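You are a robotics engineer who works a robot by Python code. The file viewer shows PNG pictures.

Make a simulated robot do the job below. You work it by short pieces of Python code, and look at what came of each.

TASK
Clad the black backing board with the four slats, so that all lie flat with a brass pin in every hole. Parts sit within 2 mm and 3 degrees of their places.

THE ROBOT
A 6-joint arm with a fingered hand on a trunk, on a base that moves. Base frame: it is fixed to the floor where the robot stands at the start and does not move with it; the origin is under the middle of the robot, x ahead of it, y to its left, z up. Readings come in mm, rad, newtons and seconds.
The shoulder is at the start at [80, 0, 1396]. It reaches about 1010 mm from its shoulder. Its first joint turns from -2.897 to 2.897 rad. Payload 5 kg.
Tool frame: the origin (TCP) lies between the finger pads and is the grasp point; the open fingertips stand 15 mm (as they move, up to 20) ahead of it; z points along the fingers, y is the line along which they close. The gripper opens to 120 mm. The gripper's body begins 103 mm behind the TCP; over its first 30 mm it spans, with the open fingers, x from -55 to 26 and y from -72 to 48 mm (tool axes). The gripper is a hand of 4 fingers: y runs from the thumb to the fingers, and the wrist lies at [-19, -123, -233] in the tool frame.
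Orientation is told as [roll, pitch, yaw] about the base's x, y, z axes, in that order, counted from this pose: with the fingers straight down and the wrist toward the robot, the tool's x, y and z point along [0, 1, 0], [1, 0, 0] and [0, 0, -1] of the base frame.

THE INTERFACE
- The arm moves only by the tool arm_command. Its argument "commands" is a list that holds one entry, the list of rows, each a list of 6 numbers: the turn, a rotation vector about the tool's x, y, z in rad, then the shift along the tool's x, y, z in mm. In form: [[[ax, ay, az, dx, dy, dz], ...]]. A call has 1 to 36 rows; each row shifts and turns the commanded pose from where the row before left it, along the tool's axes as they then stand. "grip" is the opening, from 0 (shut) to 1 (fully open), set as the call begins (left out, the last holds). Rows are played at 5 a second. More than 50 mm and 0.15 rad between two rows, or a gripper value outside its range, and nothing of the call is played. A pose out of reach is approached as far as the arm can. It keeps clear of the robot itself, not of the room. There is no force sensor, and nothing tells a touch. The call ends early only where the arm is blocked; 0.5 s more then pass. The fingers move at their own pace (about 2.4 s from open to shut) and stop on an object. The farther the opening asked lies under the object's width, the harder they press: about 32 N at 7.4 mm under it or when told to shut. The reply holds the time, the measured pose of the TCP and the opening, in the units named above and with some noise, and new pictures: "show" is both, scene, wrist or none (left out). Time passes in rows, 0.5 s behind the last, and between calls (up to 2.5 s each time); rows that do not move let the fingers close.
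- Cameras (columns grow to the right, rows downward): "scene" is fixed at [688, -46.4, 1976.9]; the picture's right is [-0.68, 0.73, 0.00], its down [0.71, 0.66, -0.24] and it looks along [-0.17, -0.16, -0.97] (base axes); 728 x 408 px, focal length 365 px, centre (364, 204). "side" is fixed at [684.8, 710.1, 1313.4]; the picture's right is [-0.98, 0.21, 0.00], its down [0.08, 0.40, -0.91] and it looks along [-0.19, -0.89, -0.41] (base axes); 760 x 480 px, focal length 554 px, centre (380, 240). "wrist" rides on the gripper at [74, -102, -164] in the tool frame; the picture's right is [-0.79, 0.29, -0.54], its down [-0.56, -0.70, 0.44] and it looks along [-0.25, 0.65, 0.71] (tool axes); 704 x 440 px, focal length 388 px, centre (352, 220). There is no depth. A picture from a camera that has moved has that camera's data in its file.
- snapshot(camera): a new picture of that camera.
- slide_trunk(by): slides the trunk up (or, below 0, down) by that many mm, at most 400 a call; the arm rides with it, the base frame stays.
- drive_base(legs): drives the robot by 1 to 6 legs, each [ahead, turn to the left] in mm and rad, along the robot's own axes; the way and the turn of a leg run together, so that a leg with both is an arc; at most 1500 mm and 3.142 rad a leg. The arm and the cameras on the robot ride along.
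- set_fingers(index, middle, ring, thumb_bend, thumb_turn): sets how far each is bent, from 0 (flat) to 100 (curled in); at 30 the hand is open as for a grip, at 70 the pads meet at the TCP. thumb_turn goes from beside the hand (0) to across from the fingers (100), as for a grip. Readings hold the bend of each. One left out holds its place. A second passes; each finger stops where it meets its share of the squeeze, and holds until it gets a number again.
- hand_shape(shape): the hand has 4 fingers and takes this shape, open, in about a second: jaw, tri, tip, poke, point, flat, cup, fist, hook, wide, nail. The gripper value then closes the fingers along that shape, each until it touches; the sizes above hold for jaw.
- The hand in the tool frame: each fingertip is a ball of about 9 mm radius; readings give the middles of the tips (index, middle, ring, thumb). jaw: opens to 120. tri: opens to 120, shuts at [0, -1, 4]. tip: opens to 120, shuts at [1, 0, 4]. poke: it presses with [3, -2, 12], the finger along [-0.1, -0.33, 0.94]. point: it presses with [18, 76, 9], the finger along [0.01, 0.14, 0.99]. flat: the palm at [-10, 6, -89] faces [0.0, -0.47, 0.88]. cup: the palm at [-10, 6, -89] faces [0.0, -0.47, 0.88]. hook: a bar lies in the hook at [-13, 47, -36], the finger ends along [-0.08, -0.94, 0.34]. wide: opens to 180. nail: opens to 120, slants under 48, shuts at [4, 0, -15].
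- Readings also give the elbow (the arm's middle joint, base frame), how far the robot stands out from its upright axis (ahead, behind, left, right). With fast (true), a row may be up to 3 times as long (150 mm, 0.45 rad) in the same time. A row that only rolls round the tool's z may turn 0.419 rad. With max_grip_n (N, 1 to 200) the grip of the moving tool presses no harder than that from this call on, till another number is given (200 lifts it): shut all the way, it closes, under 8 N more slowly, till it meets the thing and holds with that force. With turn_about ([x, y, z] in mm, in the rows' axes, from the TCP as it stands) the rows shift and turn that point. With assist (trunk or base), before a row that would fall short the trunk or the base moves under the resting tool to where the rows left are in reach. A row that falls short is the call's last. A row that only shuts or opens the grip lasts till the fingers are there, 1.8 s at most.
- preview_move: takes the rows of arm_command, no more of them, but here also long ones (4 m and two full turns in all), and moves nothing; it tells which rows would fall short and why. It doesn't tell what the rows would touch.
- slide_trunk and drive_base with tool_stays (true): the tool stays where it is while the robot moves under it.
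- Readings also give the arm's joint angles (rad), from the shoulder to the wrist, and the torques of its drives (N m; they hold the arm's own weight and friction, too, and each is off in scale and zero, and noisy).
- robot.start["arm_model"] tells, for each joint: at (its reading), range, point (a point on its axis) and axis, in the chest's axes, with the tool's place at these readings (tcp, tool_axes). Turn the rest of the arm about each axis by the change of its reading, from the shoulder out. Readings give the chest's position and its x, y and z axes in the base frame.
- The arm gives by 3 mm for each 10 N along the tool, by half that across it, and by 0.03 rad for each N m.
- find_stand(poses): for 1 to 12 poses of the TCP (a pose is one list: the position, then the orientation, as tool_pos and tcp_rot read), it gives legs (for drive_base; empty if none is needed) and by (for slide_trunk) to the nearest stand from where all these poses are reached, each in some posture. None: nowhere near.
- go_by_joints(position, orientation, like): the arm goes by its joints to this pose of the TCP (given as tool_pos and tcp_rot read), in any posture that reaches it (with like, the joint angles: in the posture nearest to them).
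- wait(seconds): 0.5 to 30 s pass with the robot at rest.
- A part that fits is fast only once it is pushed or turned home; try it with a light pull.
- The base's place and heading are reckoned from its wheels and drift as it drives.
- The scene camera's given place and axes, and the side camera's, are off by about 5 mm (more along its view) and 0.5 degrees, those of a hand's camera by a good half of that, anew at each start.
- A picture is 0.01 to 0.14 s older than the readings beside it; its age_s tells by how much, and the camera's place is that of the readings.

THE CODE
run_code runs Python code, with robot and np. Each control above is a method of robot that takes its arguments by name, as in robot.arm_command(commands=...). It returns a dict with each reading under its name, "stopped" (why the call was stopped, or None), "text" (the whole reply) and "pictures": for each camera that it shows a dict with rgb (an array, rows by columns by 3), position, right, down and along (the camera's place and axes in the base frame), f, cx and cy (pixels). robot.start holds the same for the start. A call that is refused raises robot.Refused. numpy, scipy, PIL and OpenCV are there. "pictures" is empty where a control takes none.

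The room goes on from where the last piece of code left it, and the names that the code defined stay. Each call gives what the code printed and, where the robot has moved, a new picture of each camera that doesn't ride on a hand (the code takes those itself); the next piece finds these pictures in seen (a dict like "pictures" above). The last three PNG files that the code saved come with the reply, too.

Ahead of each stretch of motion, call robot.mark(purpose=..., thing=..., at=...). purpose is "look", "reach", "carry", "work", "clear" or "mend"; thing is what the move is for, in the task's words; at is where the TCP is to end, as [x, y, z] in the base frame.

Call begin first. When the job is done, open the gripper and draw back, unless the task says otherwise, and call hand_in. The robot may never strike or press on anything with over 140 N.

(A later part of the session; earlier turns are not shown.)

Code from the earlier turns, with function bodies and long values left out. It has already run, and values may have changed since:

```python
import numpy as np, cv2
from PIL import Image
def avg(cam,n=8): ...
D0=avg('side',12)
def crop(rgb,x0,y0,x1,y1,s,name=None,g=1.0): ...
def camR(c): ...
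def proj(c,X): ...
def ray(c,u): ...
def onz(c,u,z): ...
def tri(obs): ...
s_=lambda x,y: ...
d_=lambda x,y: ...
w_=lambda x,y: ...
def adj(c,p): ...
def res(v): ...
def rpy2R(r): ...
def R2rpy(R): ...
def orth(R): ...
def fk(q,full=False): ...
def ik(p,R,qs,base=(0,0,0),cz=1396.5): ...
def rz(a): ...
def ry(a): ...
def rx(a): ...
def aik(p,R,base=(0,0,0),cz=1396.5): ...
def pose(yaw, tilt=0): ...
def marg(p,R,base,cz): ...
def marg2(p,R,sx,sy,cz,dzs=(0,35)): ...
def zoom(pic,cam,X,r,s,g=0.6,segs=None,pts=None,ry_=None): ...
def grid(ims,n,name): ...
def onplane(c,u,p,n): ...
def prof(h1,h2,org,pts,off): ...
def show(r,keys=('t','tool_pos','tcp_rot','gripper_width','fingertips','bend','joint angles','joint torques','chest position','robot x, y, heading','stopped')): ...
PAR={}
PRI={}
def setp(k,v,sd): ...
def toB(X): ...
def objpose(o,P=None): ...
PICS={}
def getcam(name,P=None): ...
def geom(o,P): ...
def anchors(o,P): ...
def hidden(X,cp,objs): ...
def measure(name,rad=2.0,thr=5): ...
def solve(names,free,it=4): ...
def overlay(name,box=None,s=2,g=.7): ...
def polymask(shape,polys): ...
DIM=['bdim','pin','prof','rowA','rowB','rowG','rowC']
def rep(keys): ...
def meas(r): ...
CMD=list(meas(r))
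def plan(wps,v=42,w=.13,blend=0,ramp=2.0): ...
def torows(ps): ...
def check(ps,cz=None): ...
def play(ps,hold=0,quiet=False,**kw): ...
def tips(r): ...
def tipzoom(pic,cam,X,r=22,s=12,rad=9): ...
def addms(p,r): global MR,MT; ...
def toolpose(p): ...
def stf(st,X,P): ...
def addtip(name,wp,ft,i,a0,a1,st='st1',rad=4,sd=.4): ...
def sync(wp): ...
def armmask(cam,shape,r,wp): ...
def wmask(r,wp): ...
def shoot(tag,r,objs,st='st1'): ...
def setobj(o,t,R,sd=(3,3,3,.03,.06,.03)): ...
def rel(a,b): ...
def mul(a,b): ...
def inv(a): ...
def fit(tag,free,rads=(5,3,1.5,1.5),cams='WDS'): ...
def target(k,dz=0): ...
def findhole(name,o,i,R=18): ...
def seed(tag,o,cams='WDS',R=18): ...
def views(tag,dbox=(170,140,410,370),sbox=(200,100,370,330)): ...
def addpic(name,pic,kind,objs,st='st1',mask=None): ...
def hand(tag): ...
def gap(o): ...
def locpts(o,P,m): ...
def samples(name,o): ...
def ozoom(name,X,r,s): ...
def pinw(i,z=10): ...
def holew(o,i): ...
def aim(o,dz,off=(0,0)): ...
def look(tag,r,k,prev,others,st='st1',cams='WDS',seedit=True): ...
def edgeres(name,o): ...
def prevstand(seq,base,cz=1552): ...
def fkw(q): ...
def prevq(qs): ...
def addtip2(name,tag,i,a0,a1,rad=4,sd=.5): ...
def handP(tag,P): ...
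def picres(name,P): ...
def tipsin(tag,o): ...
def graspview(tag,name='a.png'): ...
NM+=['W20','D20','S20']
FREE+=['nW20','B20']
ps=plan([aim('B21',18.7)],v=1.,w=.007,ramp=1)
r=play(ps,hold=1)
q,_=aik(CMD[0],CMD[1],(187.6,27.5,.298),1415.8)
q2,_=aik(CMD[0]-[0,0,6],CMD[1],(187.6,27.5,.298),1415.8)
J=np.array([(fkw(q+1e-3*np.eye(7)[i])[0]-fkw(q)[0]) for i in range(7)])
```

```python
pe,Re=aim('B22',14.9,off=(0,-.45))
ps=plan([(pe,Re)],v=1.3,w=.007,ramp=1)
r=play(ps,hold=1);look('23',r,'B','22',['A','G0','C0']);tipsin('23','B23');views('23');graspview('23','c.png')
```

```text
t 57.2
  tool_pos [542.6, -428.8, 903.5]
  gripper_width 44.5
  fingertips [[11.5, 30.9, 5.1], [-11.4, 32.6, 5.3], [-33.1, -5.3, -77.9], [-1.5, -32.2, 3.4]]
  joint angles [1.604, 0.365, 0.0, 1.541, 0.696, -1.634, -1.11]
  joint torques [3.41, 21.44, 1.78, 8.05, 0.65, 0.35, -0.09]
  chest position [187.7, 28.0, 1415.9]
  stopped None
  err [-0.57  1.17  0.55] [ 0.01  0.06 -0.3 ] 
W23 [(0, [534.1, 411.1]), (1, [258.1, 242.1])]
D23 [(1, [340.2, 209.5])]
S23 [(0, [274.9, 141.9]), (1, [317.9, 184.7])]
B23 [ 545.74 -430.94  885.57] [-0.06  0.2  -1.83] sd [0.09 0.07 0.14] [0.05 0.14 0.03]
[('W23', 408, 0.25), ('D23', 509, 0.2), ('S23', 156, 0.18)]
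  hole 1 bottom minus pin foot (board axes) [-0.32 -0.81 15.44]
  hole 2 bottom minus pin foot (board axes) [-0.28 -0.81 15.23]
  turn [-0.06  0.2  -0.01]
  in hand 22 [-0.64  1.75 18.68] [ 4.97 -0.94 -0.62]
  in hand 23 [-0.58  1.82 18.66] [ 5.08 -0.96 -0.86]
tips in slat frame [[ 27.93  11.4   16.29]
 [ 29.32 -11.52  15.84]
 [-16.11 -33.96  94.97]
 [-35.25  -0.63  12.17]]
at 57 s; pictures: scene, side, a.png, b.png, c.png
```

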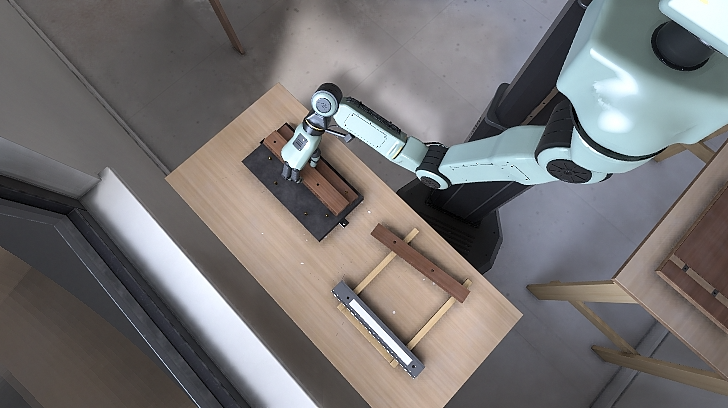

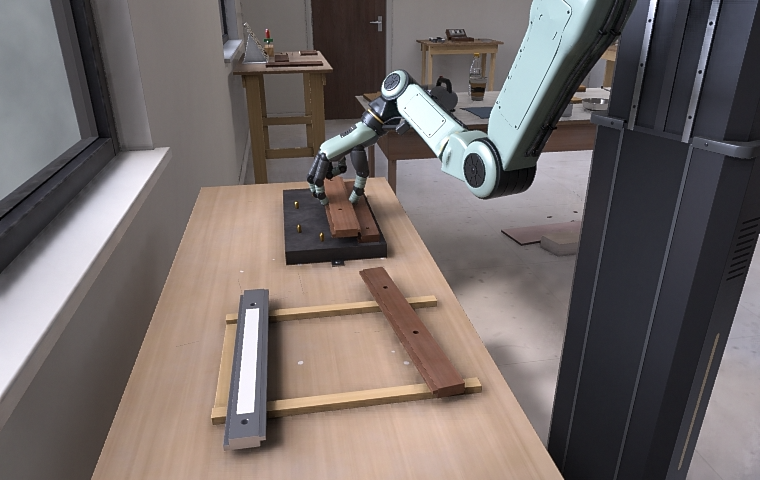

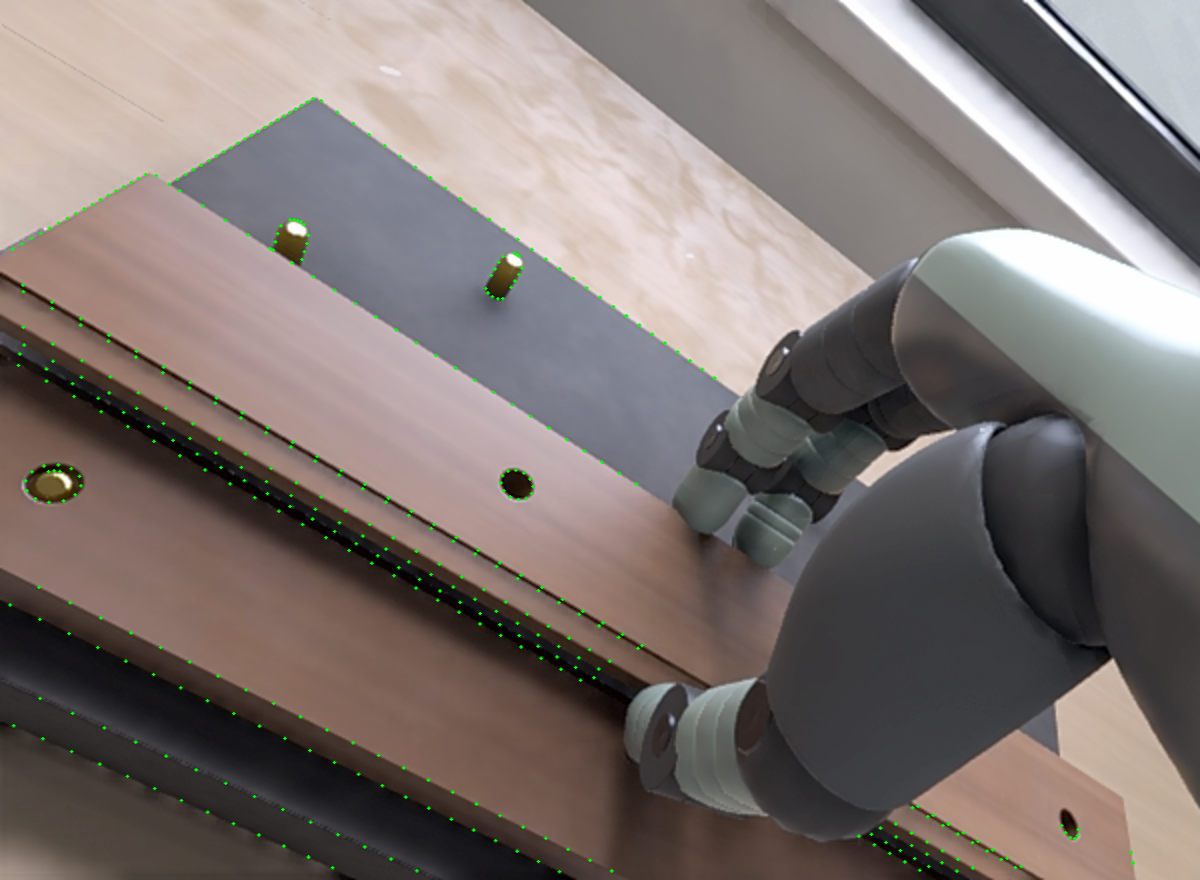

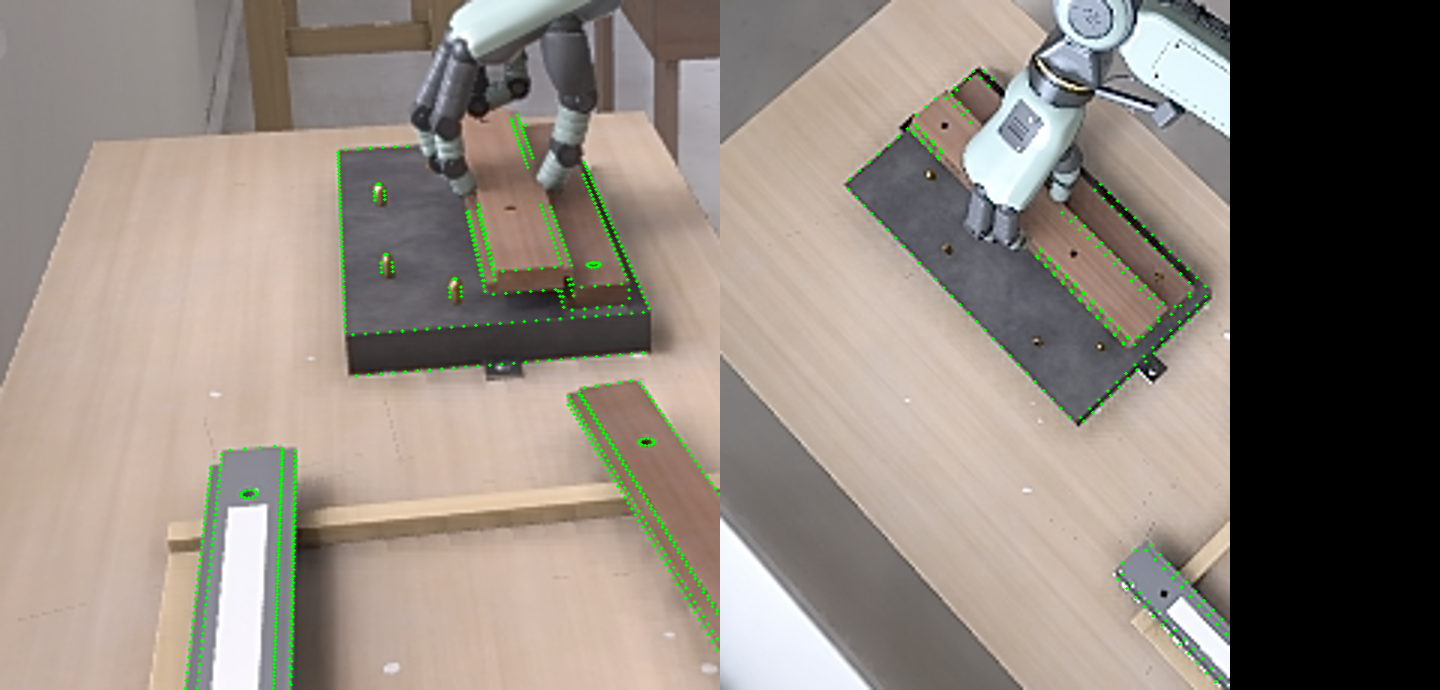

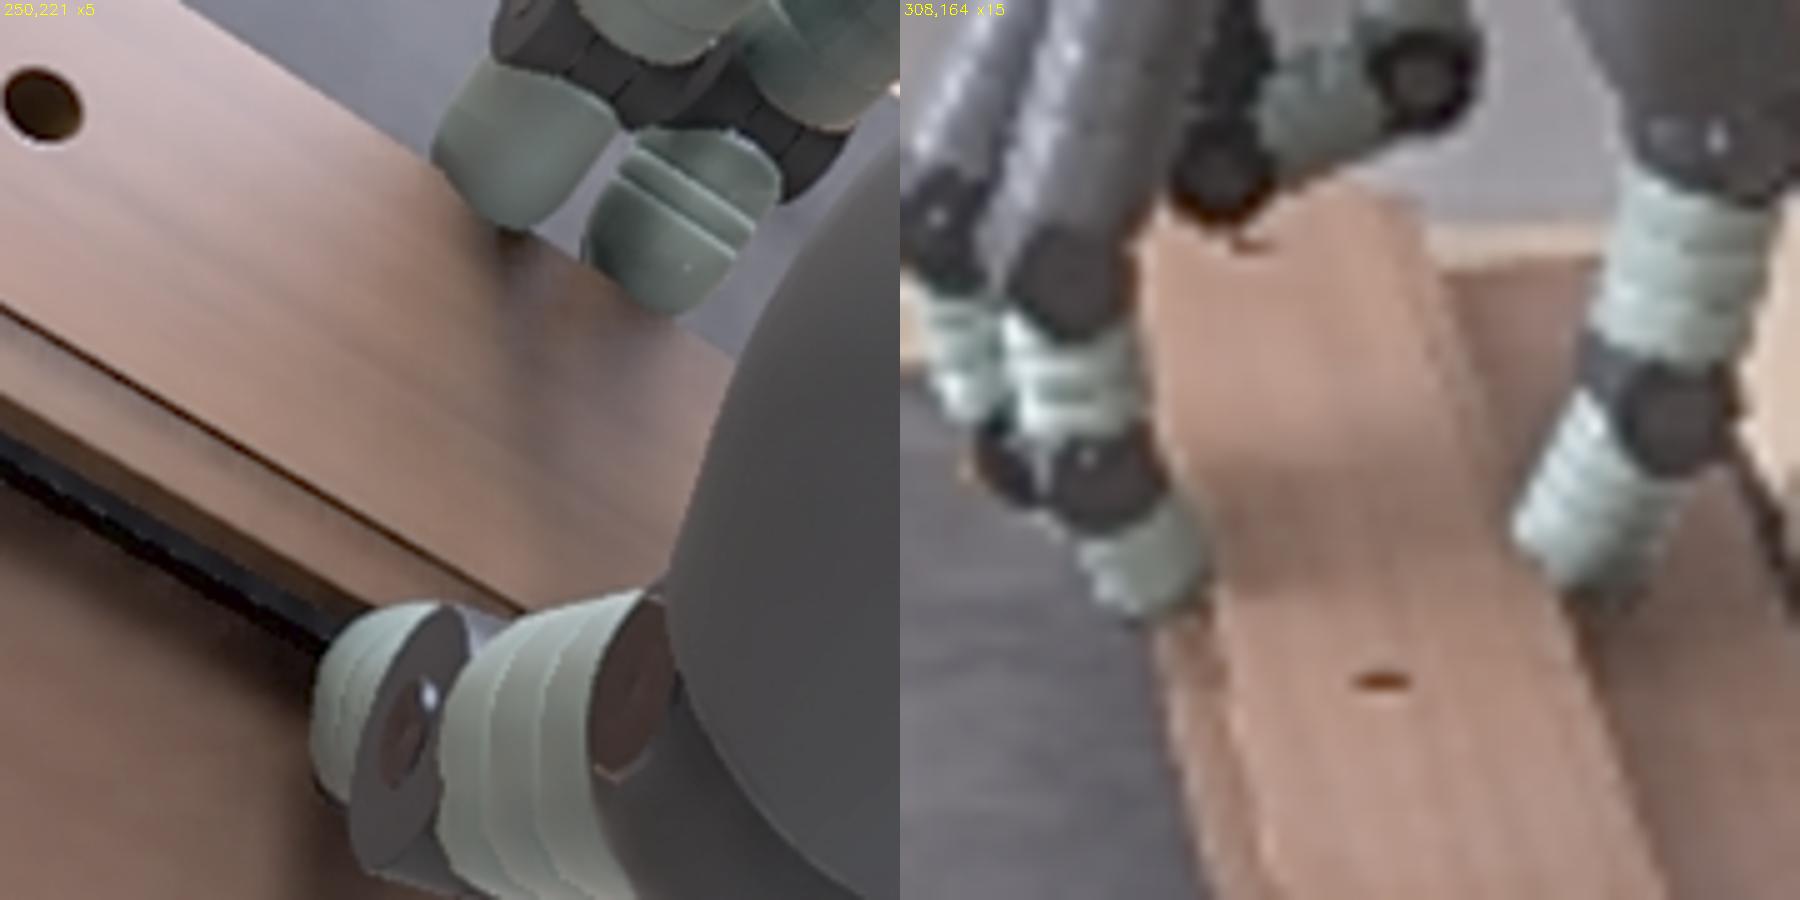

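```python
def rollabout(o,uw,deg,shift):
    t,R=objpose(o);c=t+R@[uw[0],0,uw[1]];Rb=objpose('board')[1];D=Rb@ry(np.radians(deg))@Rb.T
    return c+D@(CMD[0]-c)+Rb@np.array(shift,float),D@CMD[1]
ps=plan([rollabout('B23',(-37,1),4,[.2,.7,-.3])],v=1.2,w=.018,ramp=1)
r=play(ps,hold=1);look('24',r,'B','23',['A','G0','C0']);tipsin('24','B24');graspview('24','c.png')
```

```text
t 58.5
  tool_pos [542.9, -427.9, 901.6]
  gripper_width 43.9
  fingertips [[11.5, 30.9, 5.1], [-11.4, 32.6, 5.3], [-33.1, -5.3, -77.9], [-1.5, -32.2, 3.4]]
  joint angles [1.574, 0.375, 0.0, 1.545, 0.628, -1.655, -1.086]
  joint torques [3.6, 19.94, 1.97, 7.42, 0.47, -0.29, -0.09]
  chest position [187.8, 27.5, 1415.8]
  stopped None
  err [-1.55  1.41  1.39] [-0.19 -0.38 -0.31] 
W24 [(1, [258.7, 242.0])]
D24 [(1, [340.0, 210.5])]
S24 [(0, [275.2, 142.2]), (1, [318.0, 185.1])]
B24 [ 545.4  -430.08  883.09] [ 0.01  3.7  -1.88] sd [0.09 0.07 0.14] [0.05 0.14 0.03]
[('W24', 391, 0.22), ('D24', 506, 0.2), ('S24', 161, 0.18)]
  hole 1 bottom minus pin foot (board axes) [-0.82  0.04 12.79]
  hole 2 bottom minus pin foot (board axes) [-0.59  0.04 12.83]
  turn [ 0.01  3.7  -0.07]
  in hand 23 [-0.57  1.85 18.68] [ 5.09 -0.96 -0.86]
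  in hand 24 [-0.67  1.99 18.79] [ 4.89 -0.73 -0.83]
tips in slat frame [[ 27.8   11.57  16.26]
 [ 29.19 -11.35  15.9 ]
 [-15.97 -33.49  95.28]
 [-35.39  -0.5   12.41]]
at 59 s; pictures: scene, side, c.png
```

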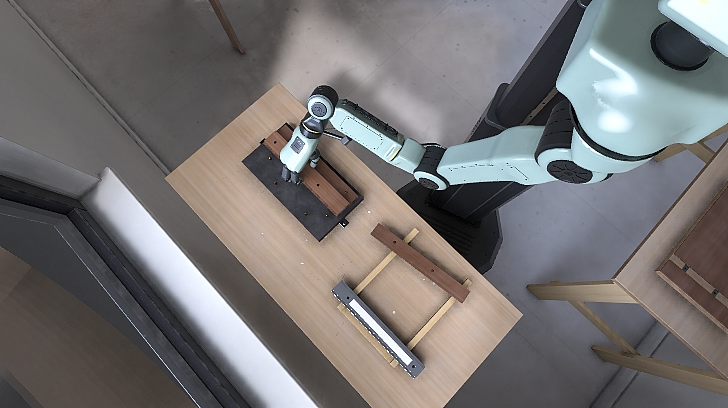

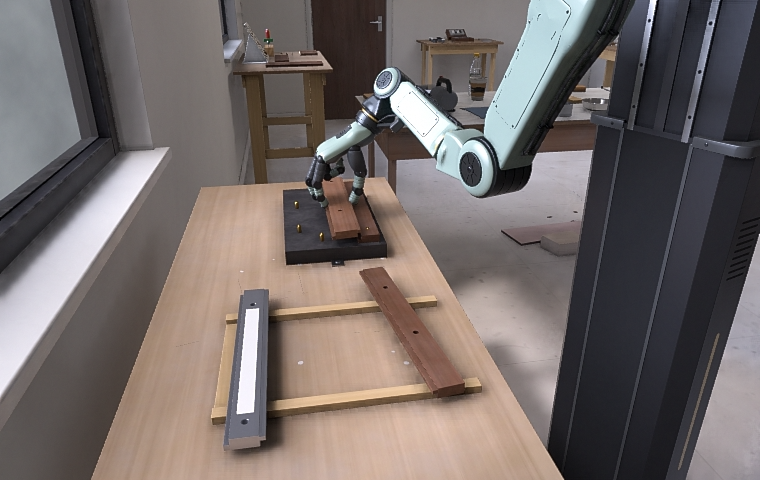

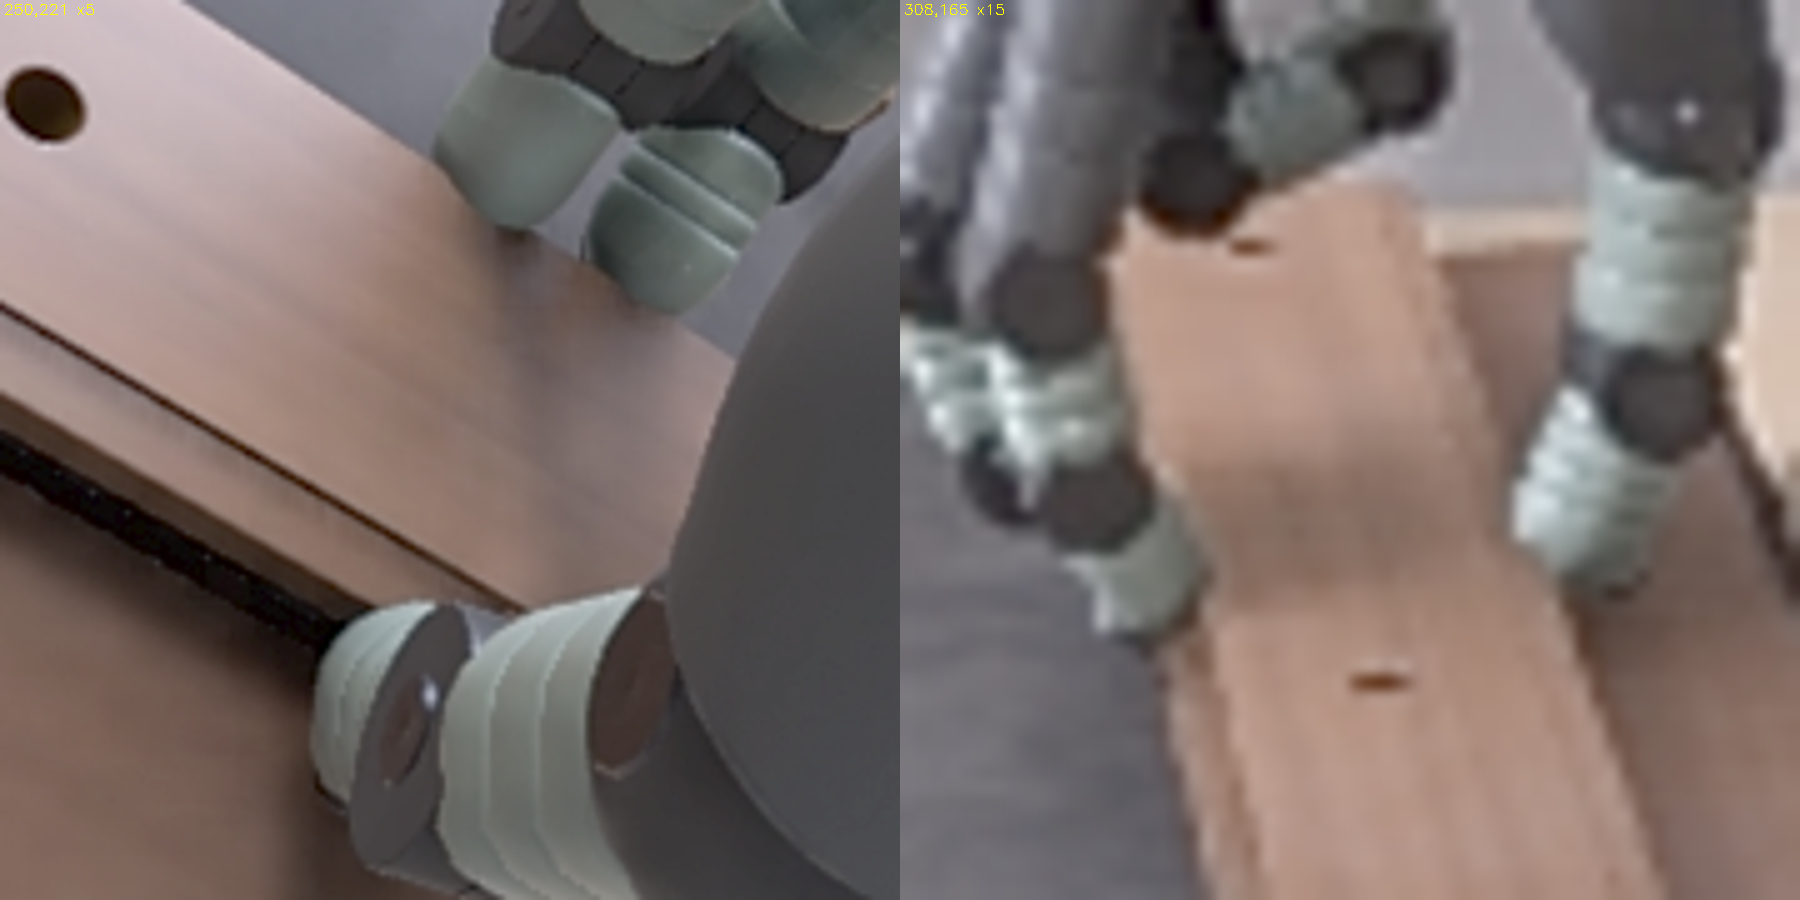

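```python
robot.mark(purpose='work',thing='let the second slat slide down its pins',at=hand('24')[0].round(1).tolist())
r=play([(CMD[0]+[0,0,.6],CMD[1])],hold=2,grip=57/120)
shoot('25',r,['board','A','B','G0','C0']);setobj('B',*target('B',.5));
Image.fromarray(PICS['W25']['pic']['rgb']).resize((1408,880),Image.BICUBIC).save('a.png')
grid([zoom(PICS['D25']['pic'],getcam('D0'),target('B')[0]+[0,40,0],55,9,.6)],1,'b.png')
```

```text
t 60.4
  tool_pos [542.3, -427.4, 901.6]
  gripper_width 58.3
  fingertips [[10.3, 37.6, 4.7], [-10.9, 37.4, 5.0], [-33.4, -9.1, -66.1], [0.2, -41.2, 3.6]]
  joint angles [1.573, 0.377, 0.0, 1.545, 0.623, -1.658, -1.084]
  joint torques [3.54, 19.64, 1.86, 7.28, 0.51, 0.08, -0.12]
  chest position [187.5, 28.0, 1415.8]
  stopped None
  err [-2.15  1.91  0.79] [-0.06  0.08 -0.19]
at 60 s; pictures: scene, side, a.png, b.png
```

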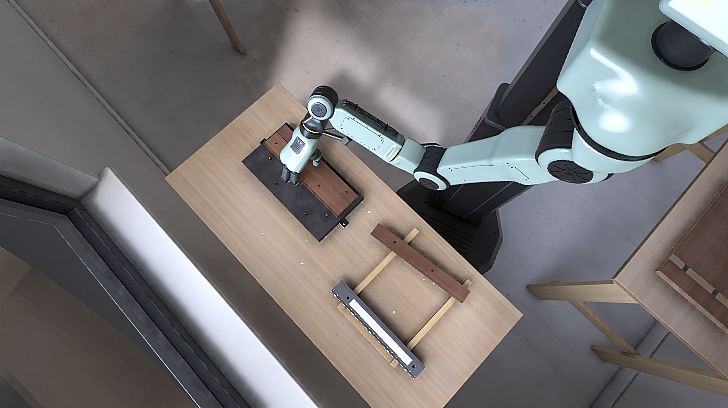

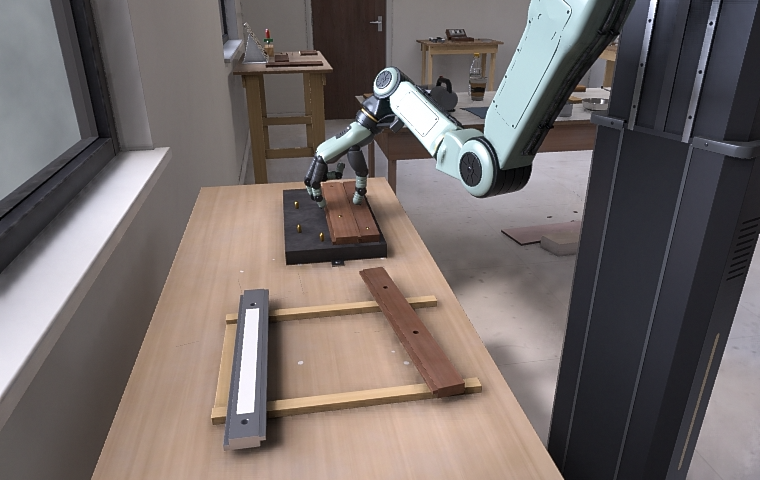

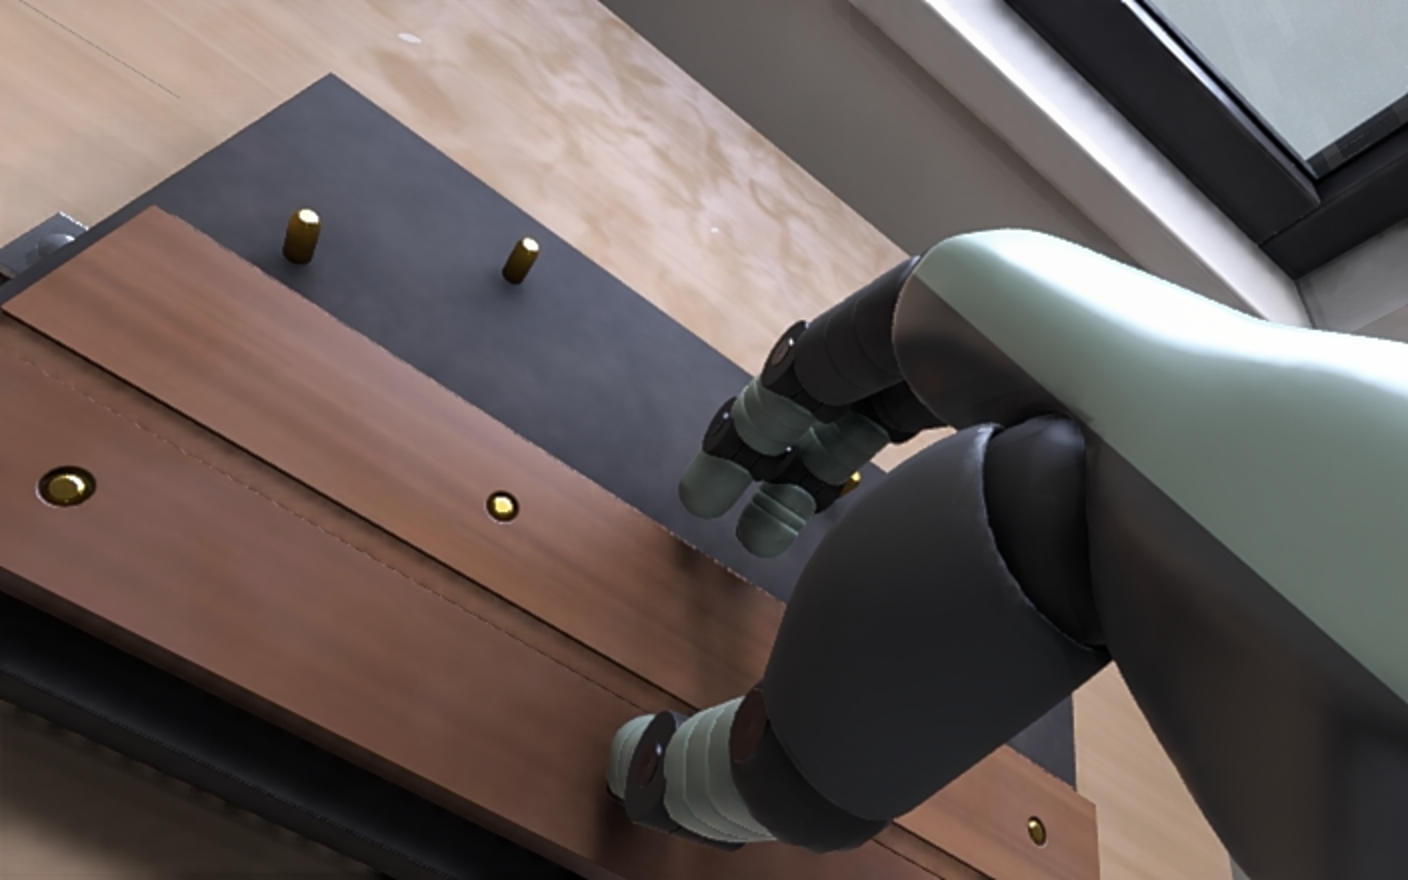

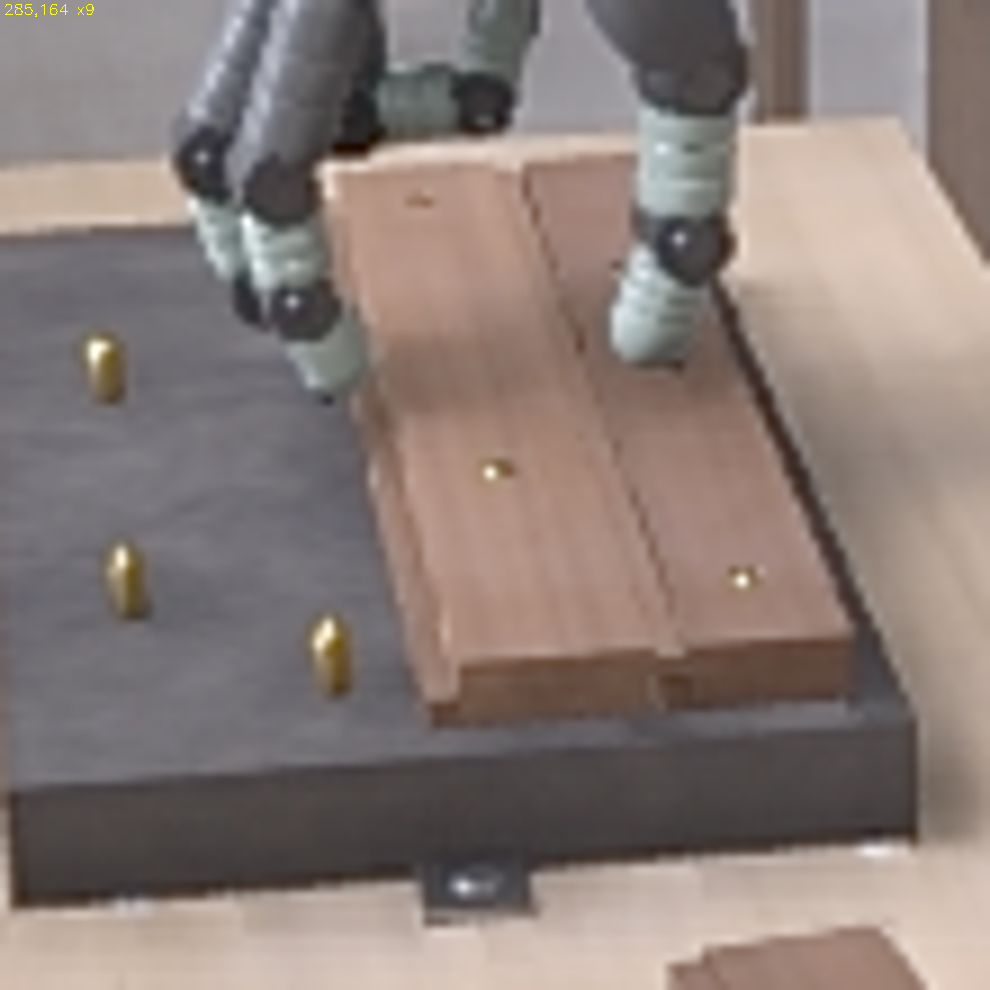

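```python
fit('25',['B'],(3,2,1.5,1.5));gap('B')
dd=getcam('D0');t,R=objpose('G0')
grid([zoom(D0,dd,t+R@[30,-100,0],30,12,.6),zoom(D0,dd,t+R@[30,130,0],30,12,.6)],2,'c.png')
yG=np.degrees(PAR['G0'][2]);RG_=pose(yG,5.6);pG=t+R@[0,0,12.7];print(pG)
robot.mark(purpose='clear',thing='second slat',at=(hand('25')[0]+[0,0,30]).round(1).tolist())
CMD[0],CMD[1]=hand('25')
ps=plan([(CMD[0]+[2,4,34],CMD[1]),(pG+[-25,-60,72],RG_),(pG+[0,0,40],RG_)],v=[18,42,24],blend=.9);check(ps)
tx=robot.preview_move(commands=[torows(ps)])['text'];print(tx);assert tx.startswith('every')
robot.mark(purpose='reach',thing='third slat (grey)',at=pG.round(1).tolist())
r=play(ps,hold=1,grip=62/120)
shoot('26',r,['board','A','B','G0','C0']);fit('26',[],(4,2,1.5),'W');tipsin('26','G0');views('26',(150,200,390,470),(290,230,460,408))
```

```text
B [ 545.92 -430.04  870.81] [-0.14 -0.07 -1.85] sd [0.12 0.07 0.15] [0.05 0.32 0.05]
[('W25', 234, 0.26), ('D25', 494, 0.21), ('S25', 152, 0.18)]
  hole 1 bottom minus pin foot (board axes) [-0.23  0.1   0.88]
  hole 2 bottom minus pin foot (board axes) [-0.1   0.09  0.39]
  turn [-0.14 -0.07 -0.04]
[733.19  50.04 865.66]
rows 18 Dmax 589 qmin [ 0.35  0.02  0.    1.55  0.01 -1.75 -1.08] qmax [ 1.57  0.38  0.    2.18  0.62 -1.55 -0.01] step [0.12 0.06 0.   0.09 0.06 0.03 0.09]
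every row is in reach
fingertips at the last pose, as now bent (base frame): [[770.0, 60.0, 898.0], [769.0, 38.0, 898.0], [730.0, 17.0, 973.0], [692.0, 52.0, 906.0]]
  t 64.6
  tool_pos [733.9, 50.4, 906.3]
  gripper_width 62.7
  fingertips [[11.0, 39.8, 5.1], [-10.3, 39.0, 4.7], [-33.4, -9.1, -66.1], [0.2, -41.9, 4.3]]
  joint angles [0.344, 0.045, 0.0, 2.054, 0.007, -1.553, -0.009]
  joint torques [4.07, 13.47, 1.74, 8.86, -0.14, 1.07, -0.12]
  chest position [187.6, 28.0, 1415.8]
  stopped None
  err [0.71 0.36 0.64] [-0.06  0.02 -0.13] 
[('W26', 193, 0.72)]
tips in slat frame [[ 39.24  10.47  44.9 ]
 [ 38.42 -10.82  45.37]
 [ -2.65 -33.87 120.48]
 [-42.03  -0.12  53.61]]
at 65 s; pictures: scene, side, c.png, a.png, b.png
```

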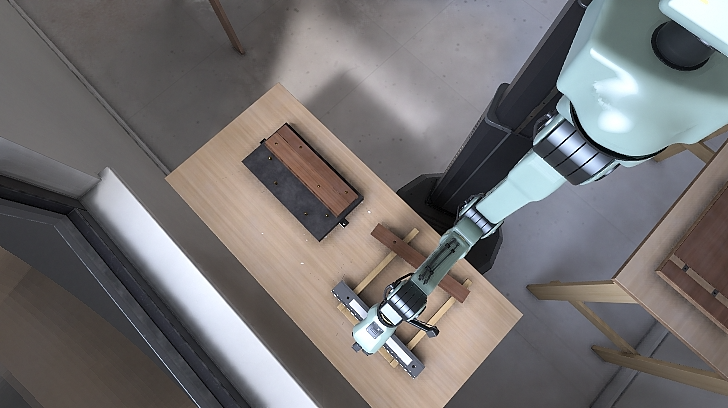

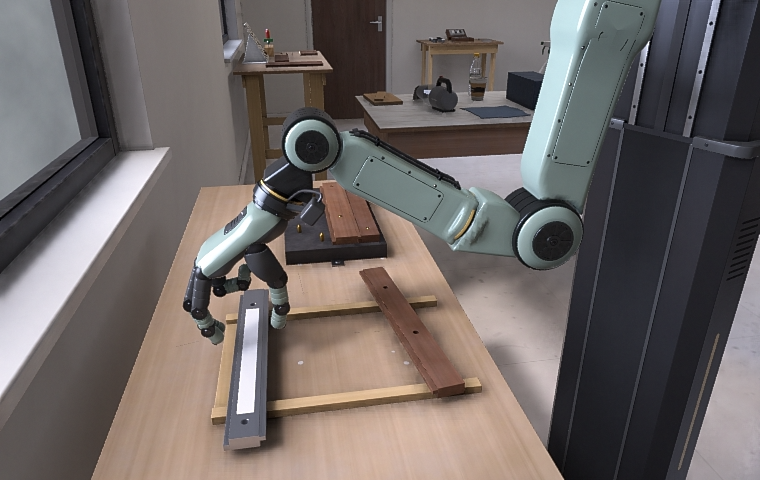

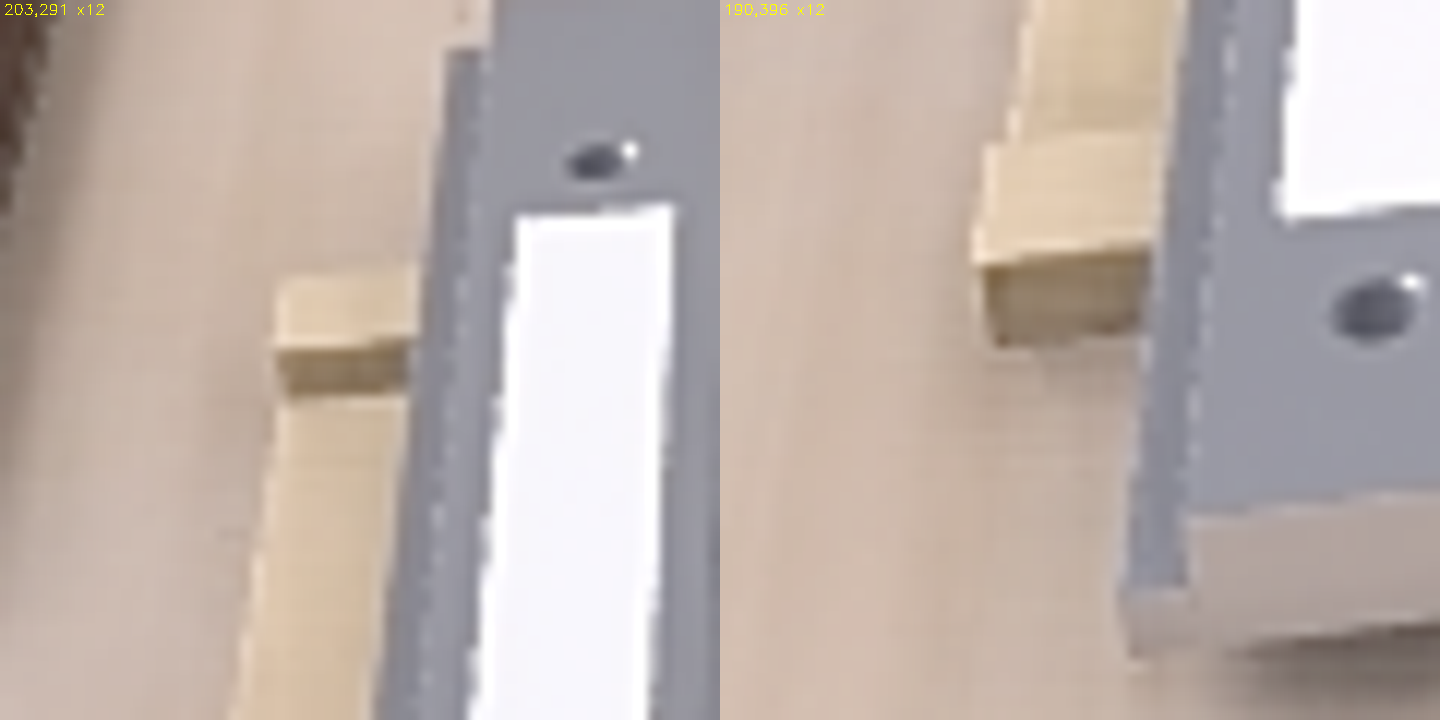

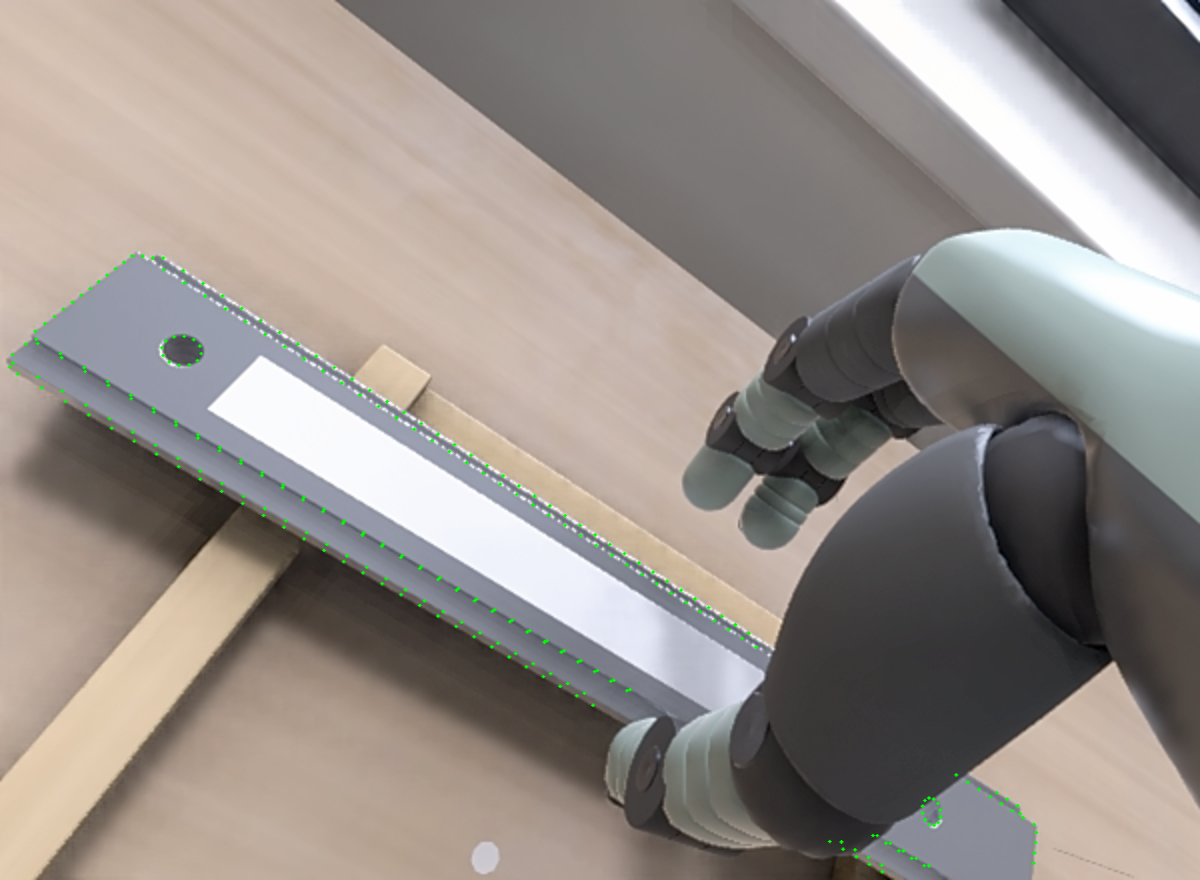

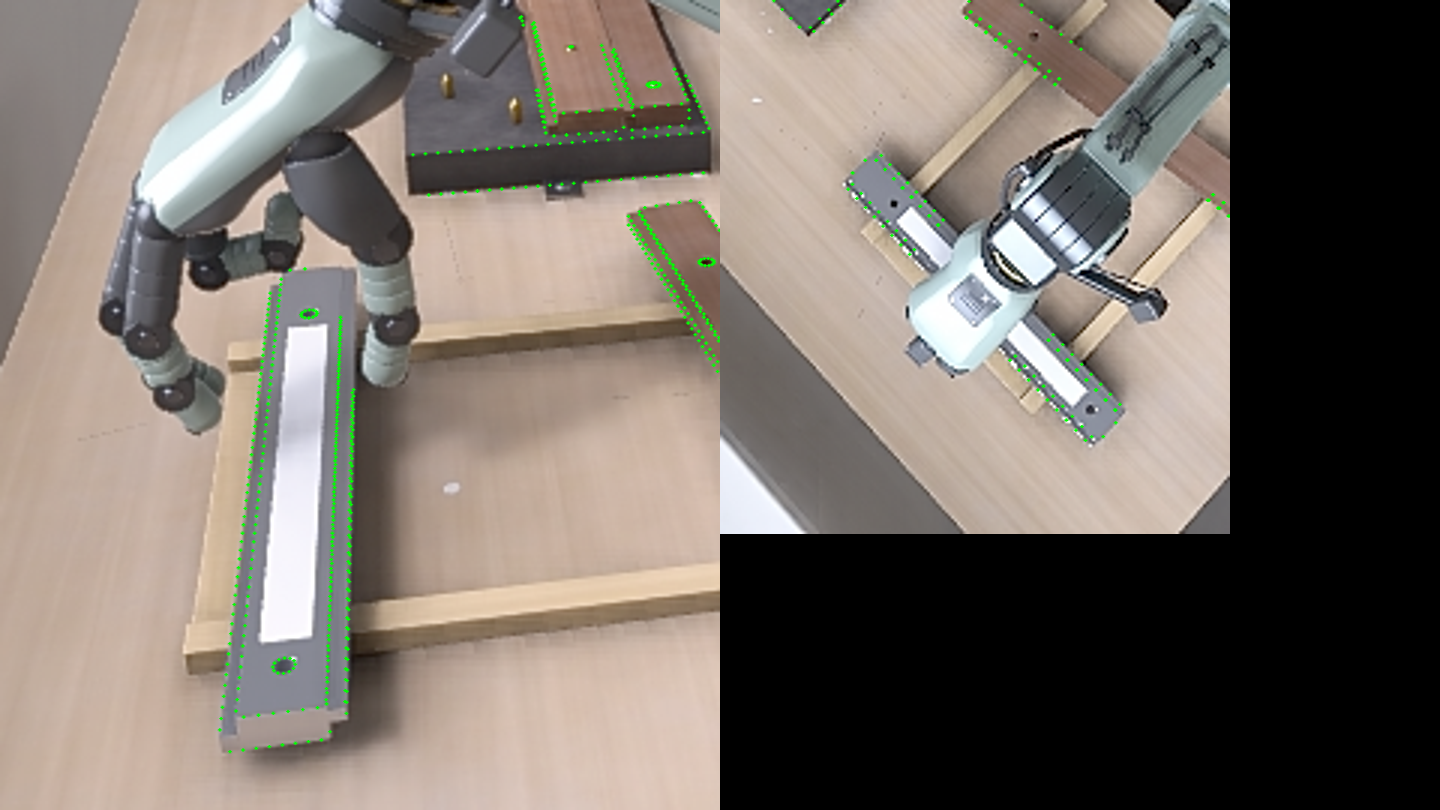

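```python
addtip2('W26','26',0,40,190,rad=3,sd=.7);addtip2('W26','26',1,40,160,rad=3,sd=.7)
addtip2('D26','26',0,-10,70,rad=2,sd=.7);addtip2('D26','26',3,100,185,rad=2,sd=.7)
PRI['B'][1][:]=[2,2,2,.01,.02,.01]
NM+=['W25','W26','D26'];FREE+=['nW25','nW26','B']
for rad in(2.,1.5):
    for n in NM: measure(n,rad if n[0]=='W' else 1.3)
    SD=solve(NM,FREE+DIM,2)
rep(['mount','zt','zr','board','G0','nW26']+DIM);gap('A');gap('B');tipsin('26','G0');edgeres('W26','G0')
h=hand('26');T=np.array(r['fingertips'])@h[1].T+h[0]
grid([tipzoom(PICS['D26']['pic'],getcam('D0'),T[i],15,16,PAR['rtip'][int(i==3)]) for i in(0,3)]+[ozoom('W26',holew('G0',1),40,6)],3,'a.png')
CMD[0],CMD[1]=hand('26');t,R=objpose('G0');RG_=pose(np.degrees(PAR['G0'][2]),5.0);pG=t+R@[0,0,13.0]
ps=plan([(pG+[0,0,16.5],RG_),(pG+[0,0,.7],RG_)],v=[12,7],blend=.4);check(ps)
r=play(ps,grip=56/120,hold=1);shoot('27',r,['board','A','B','G0','C0']);fit('27',[],(3,2,1.5),'W');tipsin('27','G0');print(hand('27')[0]-pG,np.degrees(R2rpy(hand('27')[1])));graspview('27','b.png')
```

```text
mount [-3.007, -0.3246, -1.0069, -0.0053, 0.0043, -0.0001] sd [0.206, 0.233, 0.278, 0.001, 0.001, 0.001]
zt [840.5352] sd [0.269]
zr [11.7649] sd [0.115]
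board [566.8159, -430.6263, -0.0329] sd [0.151, 0.157, 0.001]
G0 [733.859, 49.9903, -0.0339] sd [0.21, 0.272, 0.001]
nW26 [-0.2244, 0.078, -0.0092, -0.0, -0.0011, 0.0] sd [0.312, 0.28, 0.222, 0.001, 0.001, 0.001]
bdim [195.7327, 363.0788, 29.1884] sd [0.134, 0.237, 0.083]
pin [3.737, 16.3563, 2.53, 13.5121] sd [0.019, 0.139, 0.158, 0.145]
prof [15.7581, 6.668, 7.5849, 13.6904, 339.474, 4.2182] sd [0.047, 0.024, 0.061, 0.099, 0.201, 0.012]
rowA [-67.741, -74.8724, 135.0905, 17.921, 0.2188] sd [0.104, 0.137, 0.154, 0.021, 0.146]
rowB [-20.7187, -139.974, 59.7179, 21.6393, -0.0675] sd [0.078, 0.106, 0.124, 0.053, 0.117]
rowG [25.2965, -119.7379, 145.2087, 16.423, 0.2472] sd [0.075, 0.14, 0.115, 0.038, 0.101]
rowC [67.9724, -45.2112, 95.0544, 18.6582, -0.5473] sd [0.082, 0.138, 0.099, 0.077, 0.152]
rtip [8.4295, 10.2989] sd [0.143, 0.201]
  hole 1 bottom minus pin foot (board axes) [-0.84 -0.1   0.4 ]
  hole 2 bottom minus pin foot (board axes) [-0.24 -0.1   0.36]
  turn [-0.01  0.38 -0.16]
  hole 1 bottom minus pin foot (board axes) [-0.24  0.07  1.  ]
  hole 2 bottom minus pin foot (board axes) [-0.15  0.07  0.39]
  turn [-0.17  0.01 -0.03]
tips in slat frame [[ 39.25  10.74  45.52]
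 [ 38.47 -10.56  45.98]
 [ -2.6  -33.69 121.07]
 [-42.     0.03  54.2 ]]
W26 G0 0 1 4 med -0.07 n [-1.   -0.09] [ -16.4 -169.5   15.8   16.4 -169.5   15.8]
W26 G0 0 2 12 med 0.02 n [-0.61 -0.79] [-16.4 170.   15.8  16.4 170.   15.8]
W26 G0 0 3 44 med 0.75 n [-0.54  0.84] [  16.4 -169.5   15.8   16.4  170.    15.8]
W26 G0 0 7 1 med 0.08 n [-0.99 -0.1 ] [  16.4 -169.5    7.6   23.1 -169.5    7.6]
W26 G0 0 8 1 med -0.35 n [-0.62 -0.78] [ 16.4 170.    7.6  23.1 170.    7.6]
W26 G0 0 9 40 med -0.70 n [-0.54  0.84] [  23.1 -169.5    7.6   23.1  170.     7.6]
W26 G0 0 21 32 med -0.33 n [-0.5   0.87] [ -23.1 -169.5    8.   -23.1  170.     8. ]
W26 G0 0 23 1 med -0.23 n [-0.93  0.38] [-23.1 170.    8.  -23.1 170.   13.7]
W26 G0 0 24 31 med -0.06 n [-0.5   0.87] [ -23.1 -169.5   13.7  -23.1  170.    13.7]
W26 G0 0 26 2 med -0.06 n [-0.62 -0.79] [-23.1 170.   13.7 -16.4 170.   13.7]
W26 G0 1 0 10 med -0.42 n [-0.1  -0.16] 
W26 G0 1 1 12 med 0.39 n [-0.01  0.  ] 
rows 7 Dmax 479 qmin [ 0.35  0.    0.    1.98  0.01 -1.55 -0.01] qmax [ 0.35  0.04  0.    2.05  0.01 -1.42 -0.01] step [0.   0.01 0.   0.02 0.   0.04 0.  ]
  t 66.3
  tool_pos [732.3, 52.7, 865.9]
  gripper_width 55.8
  fingertips [[11.3, 37.9, 5.0], [-11.1, 37.1, 4.6], [-33.4, -9.1, -66.1], [0.0, -38.4, 4.0]]
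  joint angles [0.34, 0.0, 0.0, 1.977, 0.005, -1.415, -0.007]
  joint torques [2.8, 12.17, 1.76, 9.08, -0.25, 1.1, -0.09]
  chest position [187.7, 28.0, 1415.8]
  stopped None
  err [-1.56  2.71 -0.1 ] [ 0.05 -0.07  0.1 ] 
[('W27', 141, 0.5)]
tips in slat frame [[ 36.44  12.61   5.31]
 [ 35.65  -9.79   5.77]
 [ -4.33 -32.06  80.17]
 [-39.51   1.39  12.85]]
[-0.86  1.38  0.54] [ 0.01  4.93 -2.  ]
at 66 s; pictures: scene, side, a.png, b.png
```

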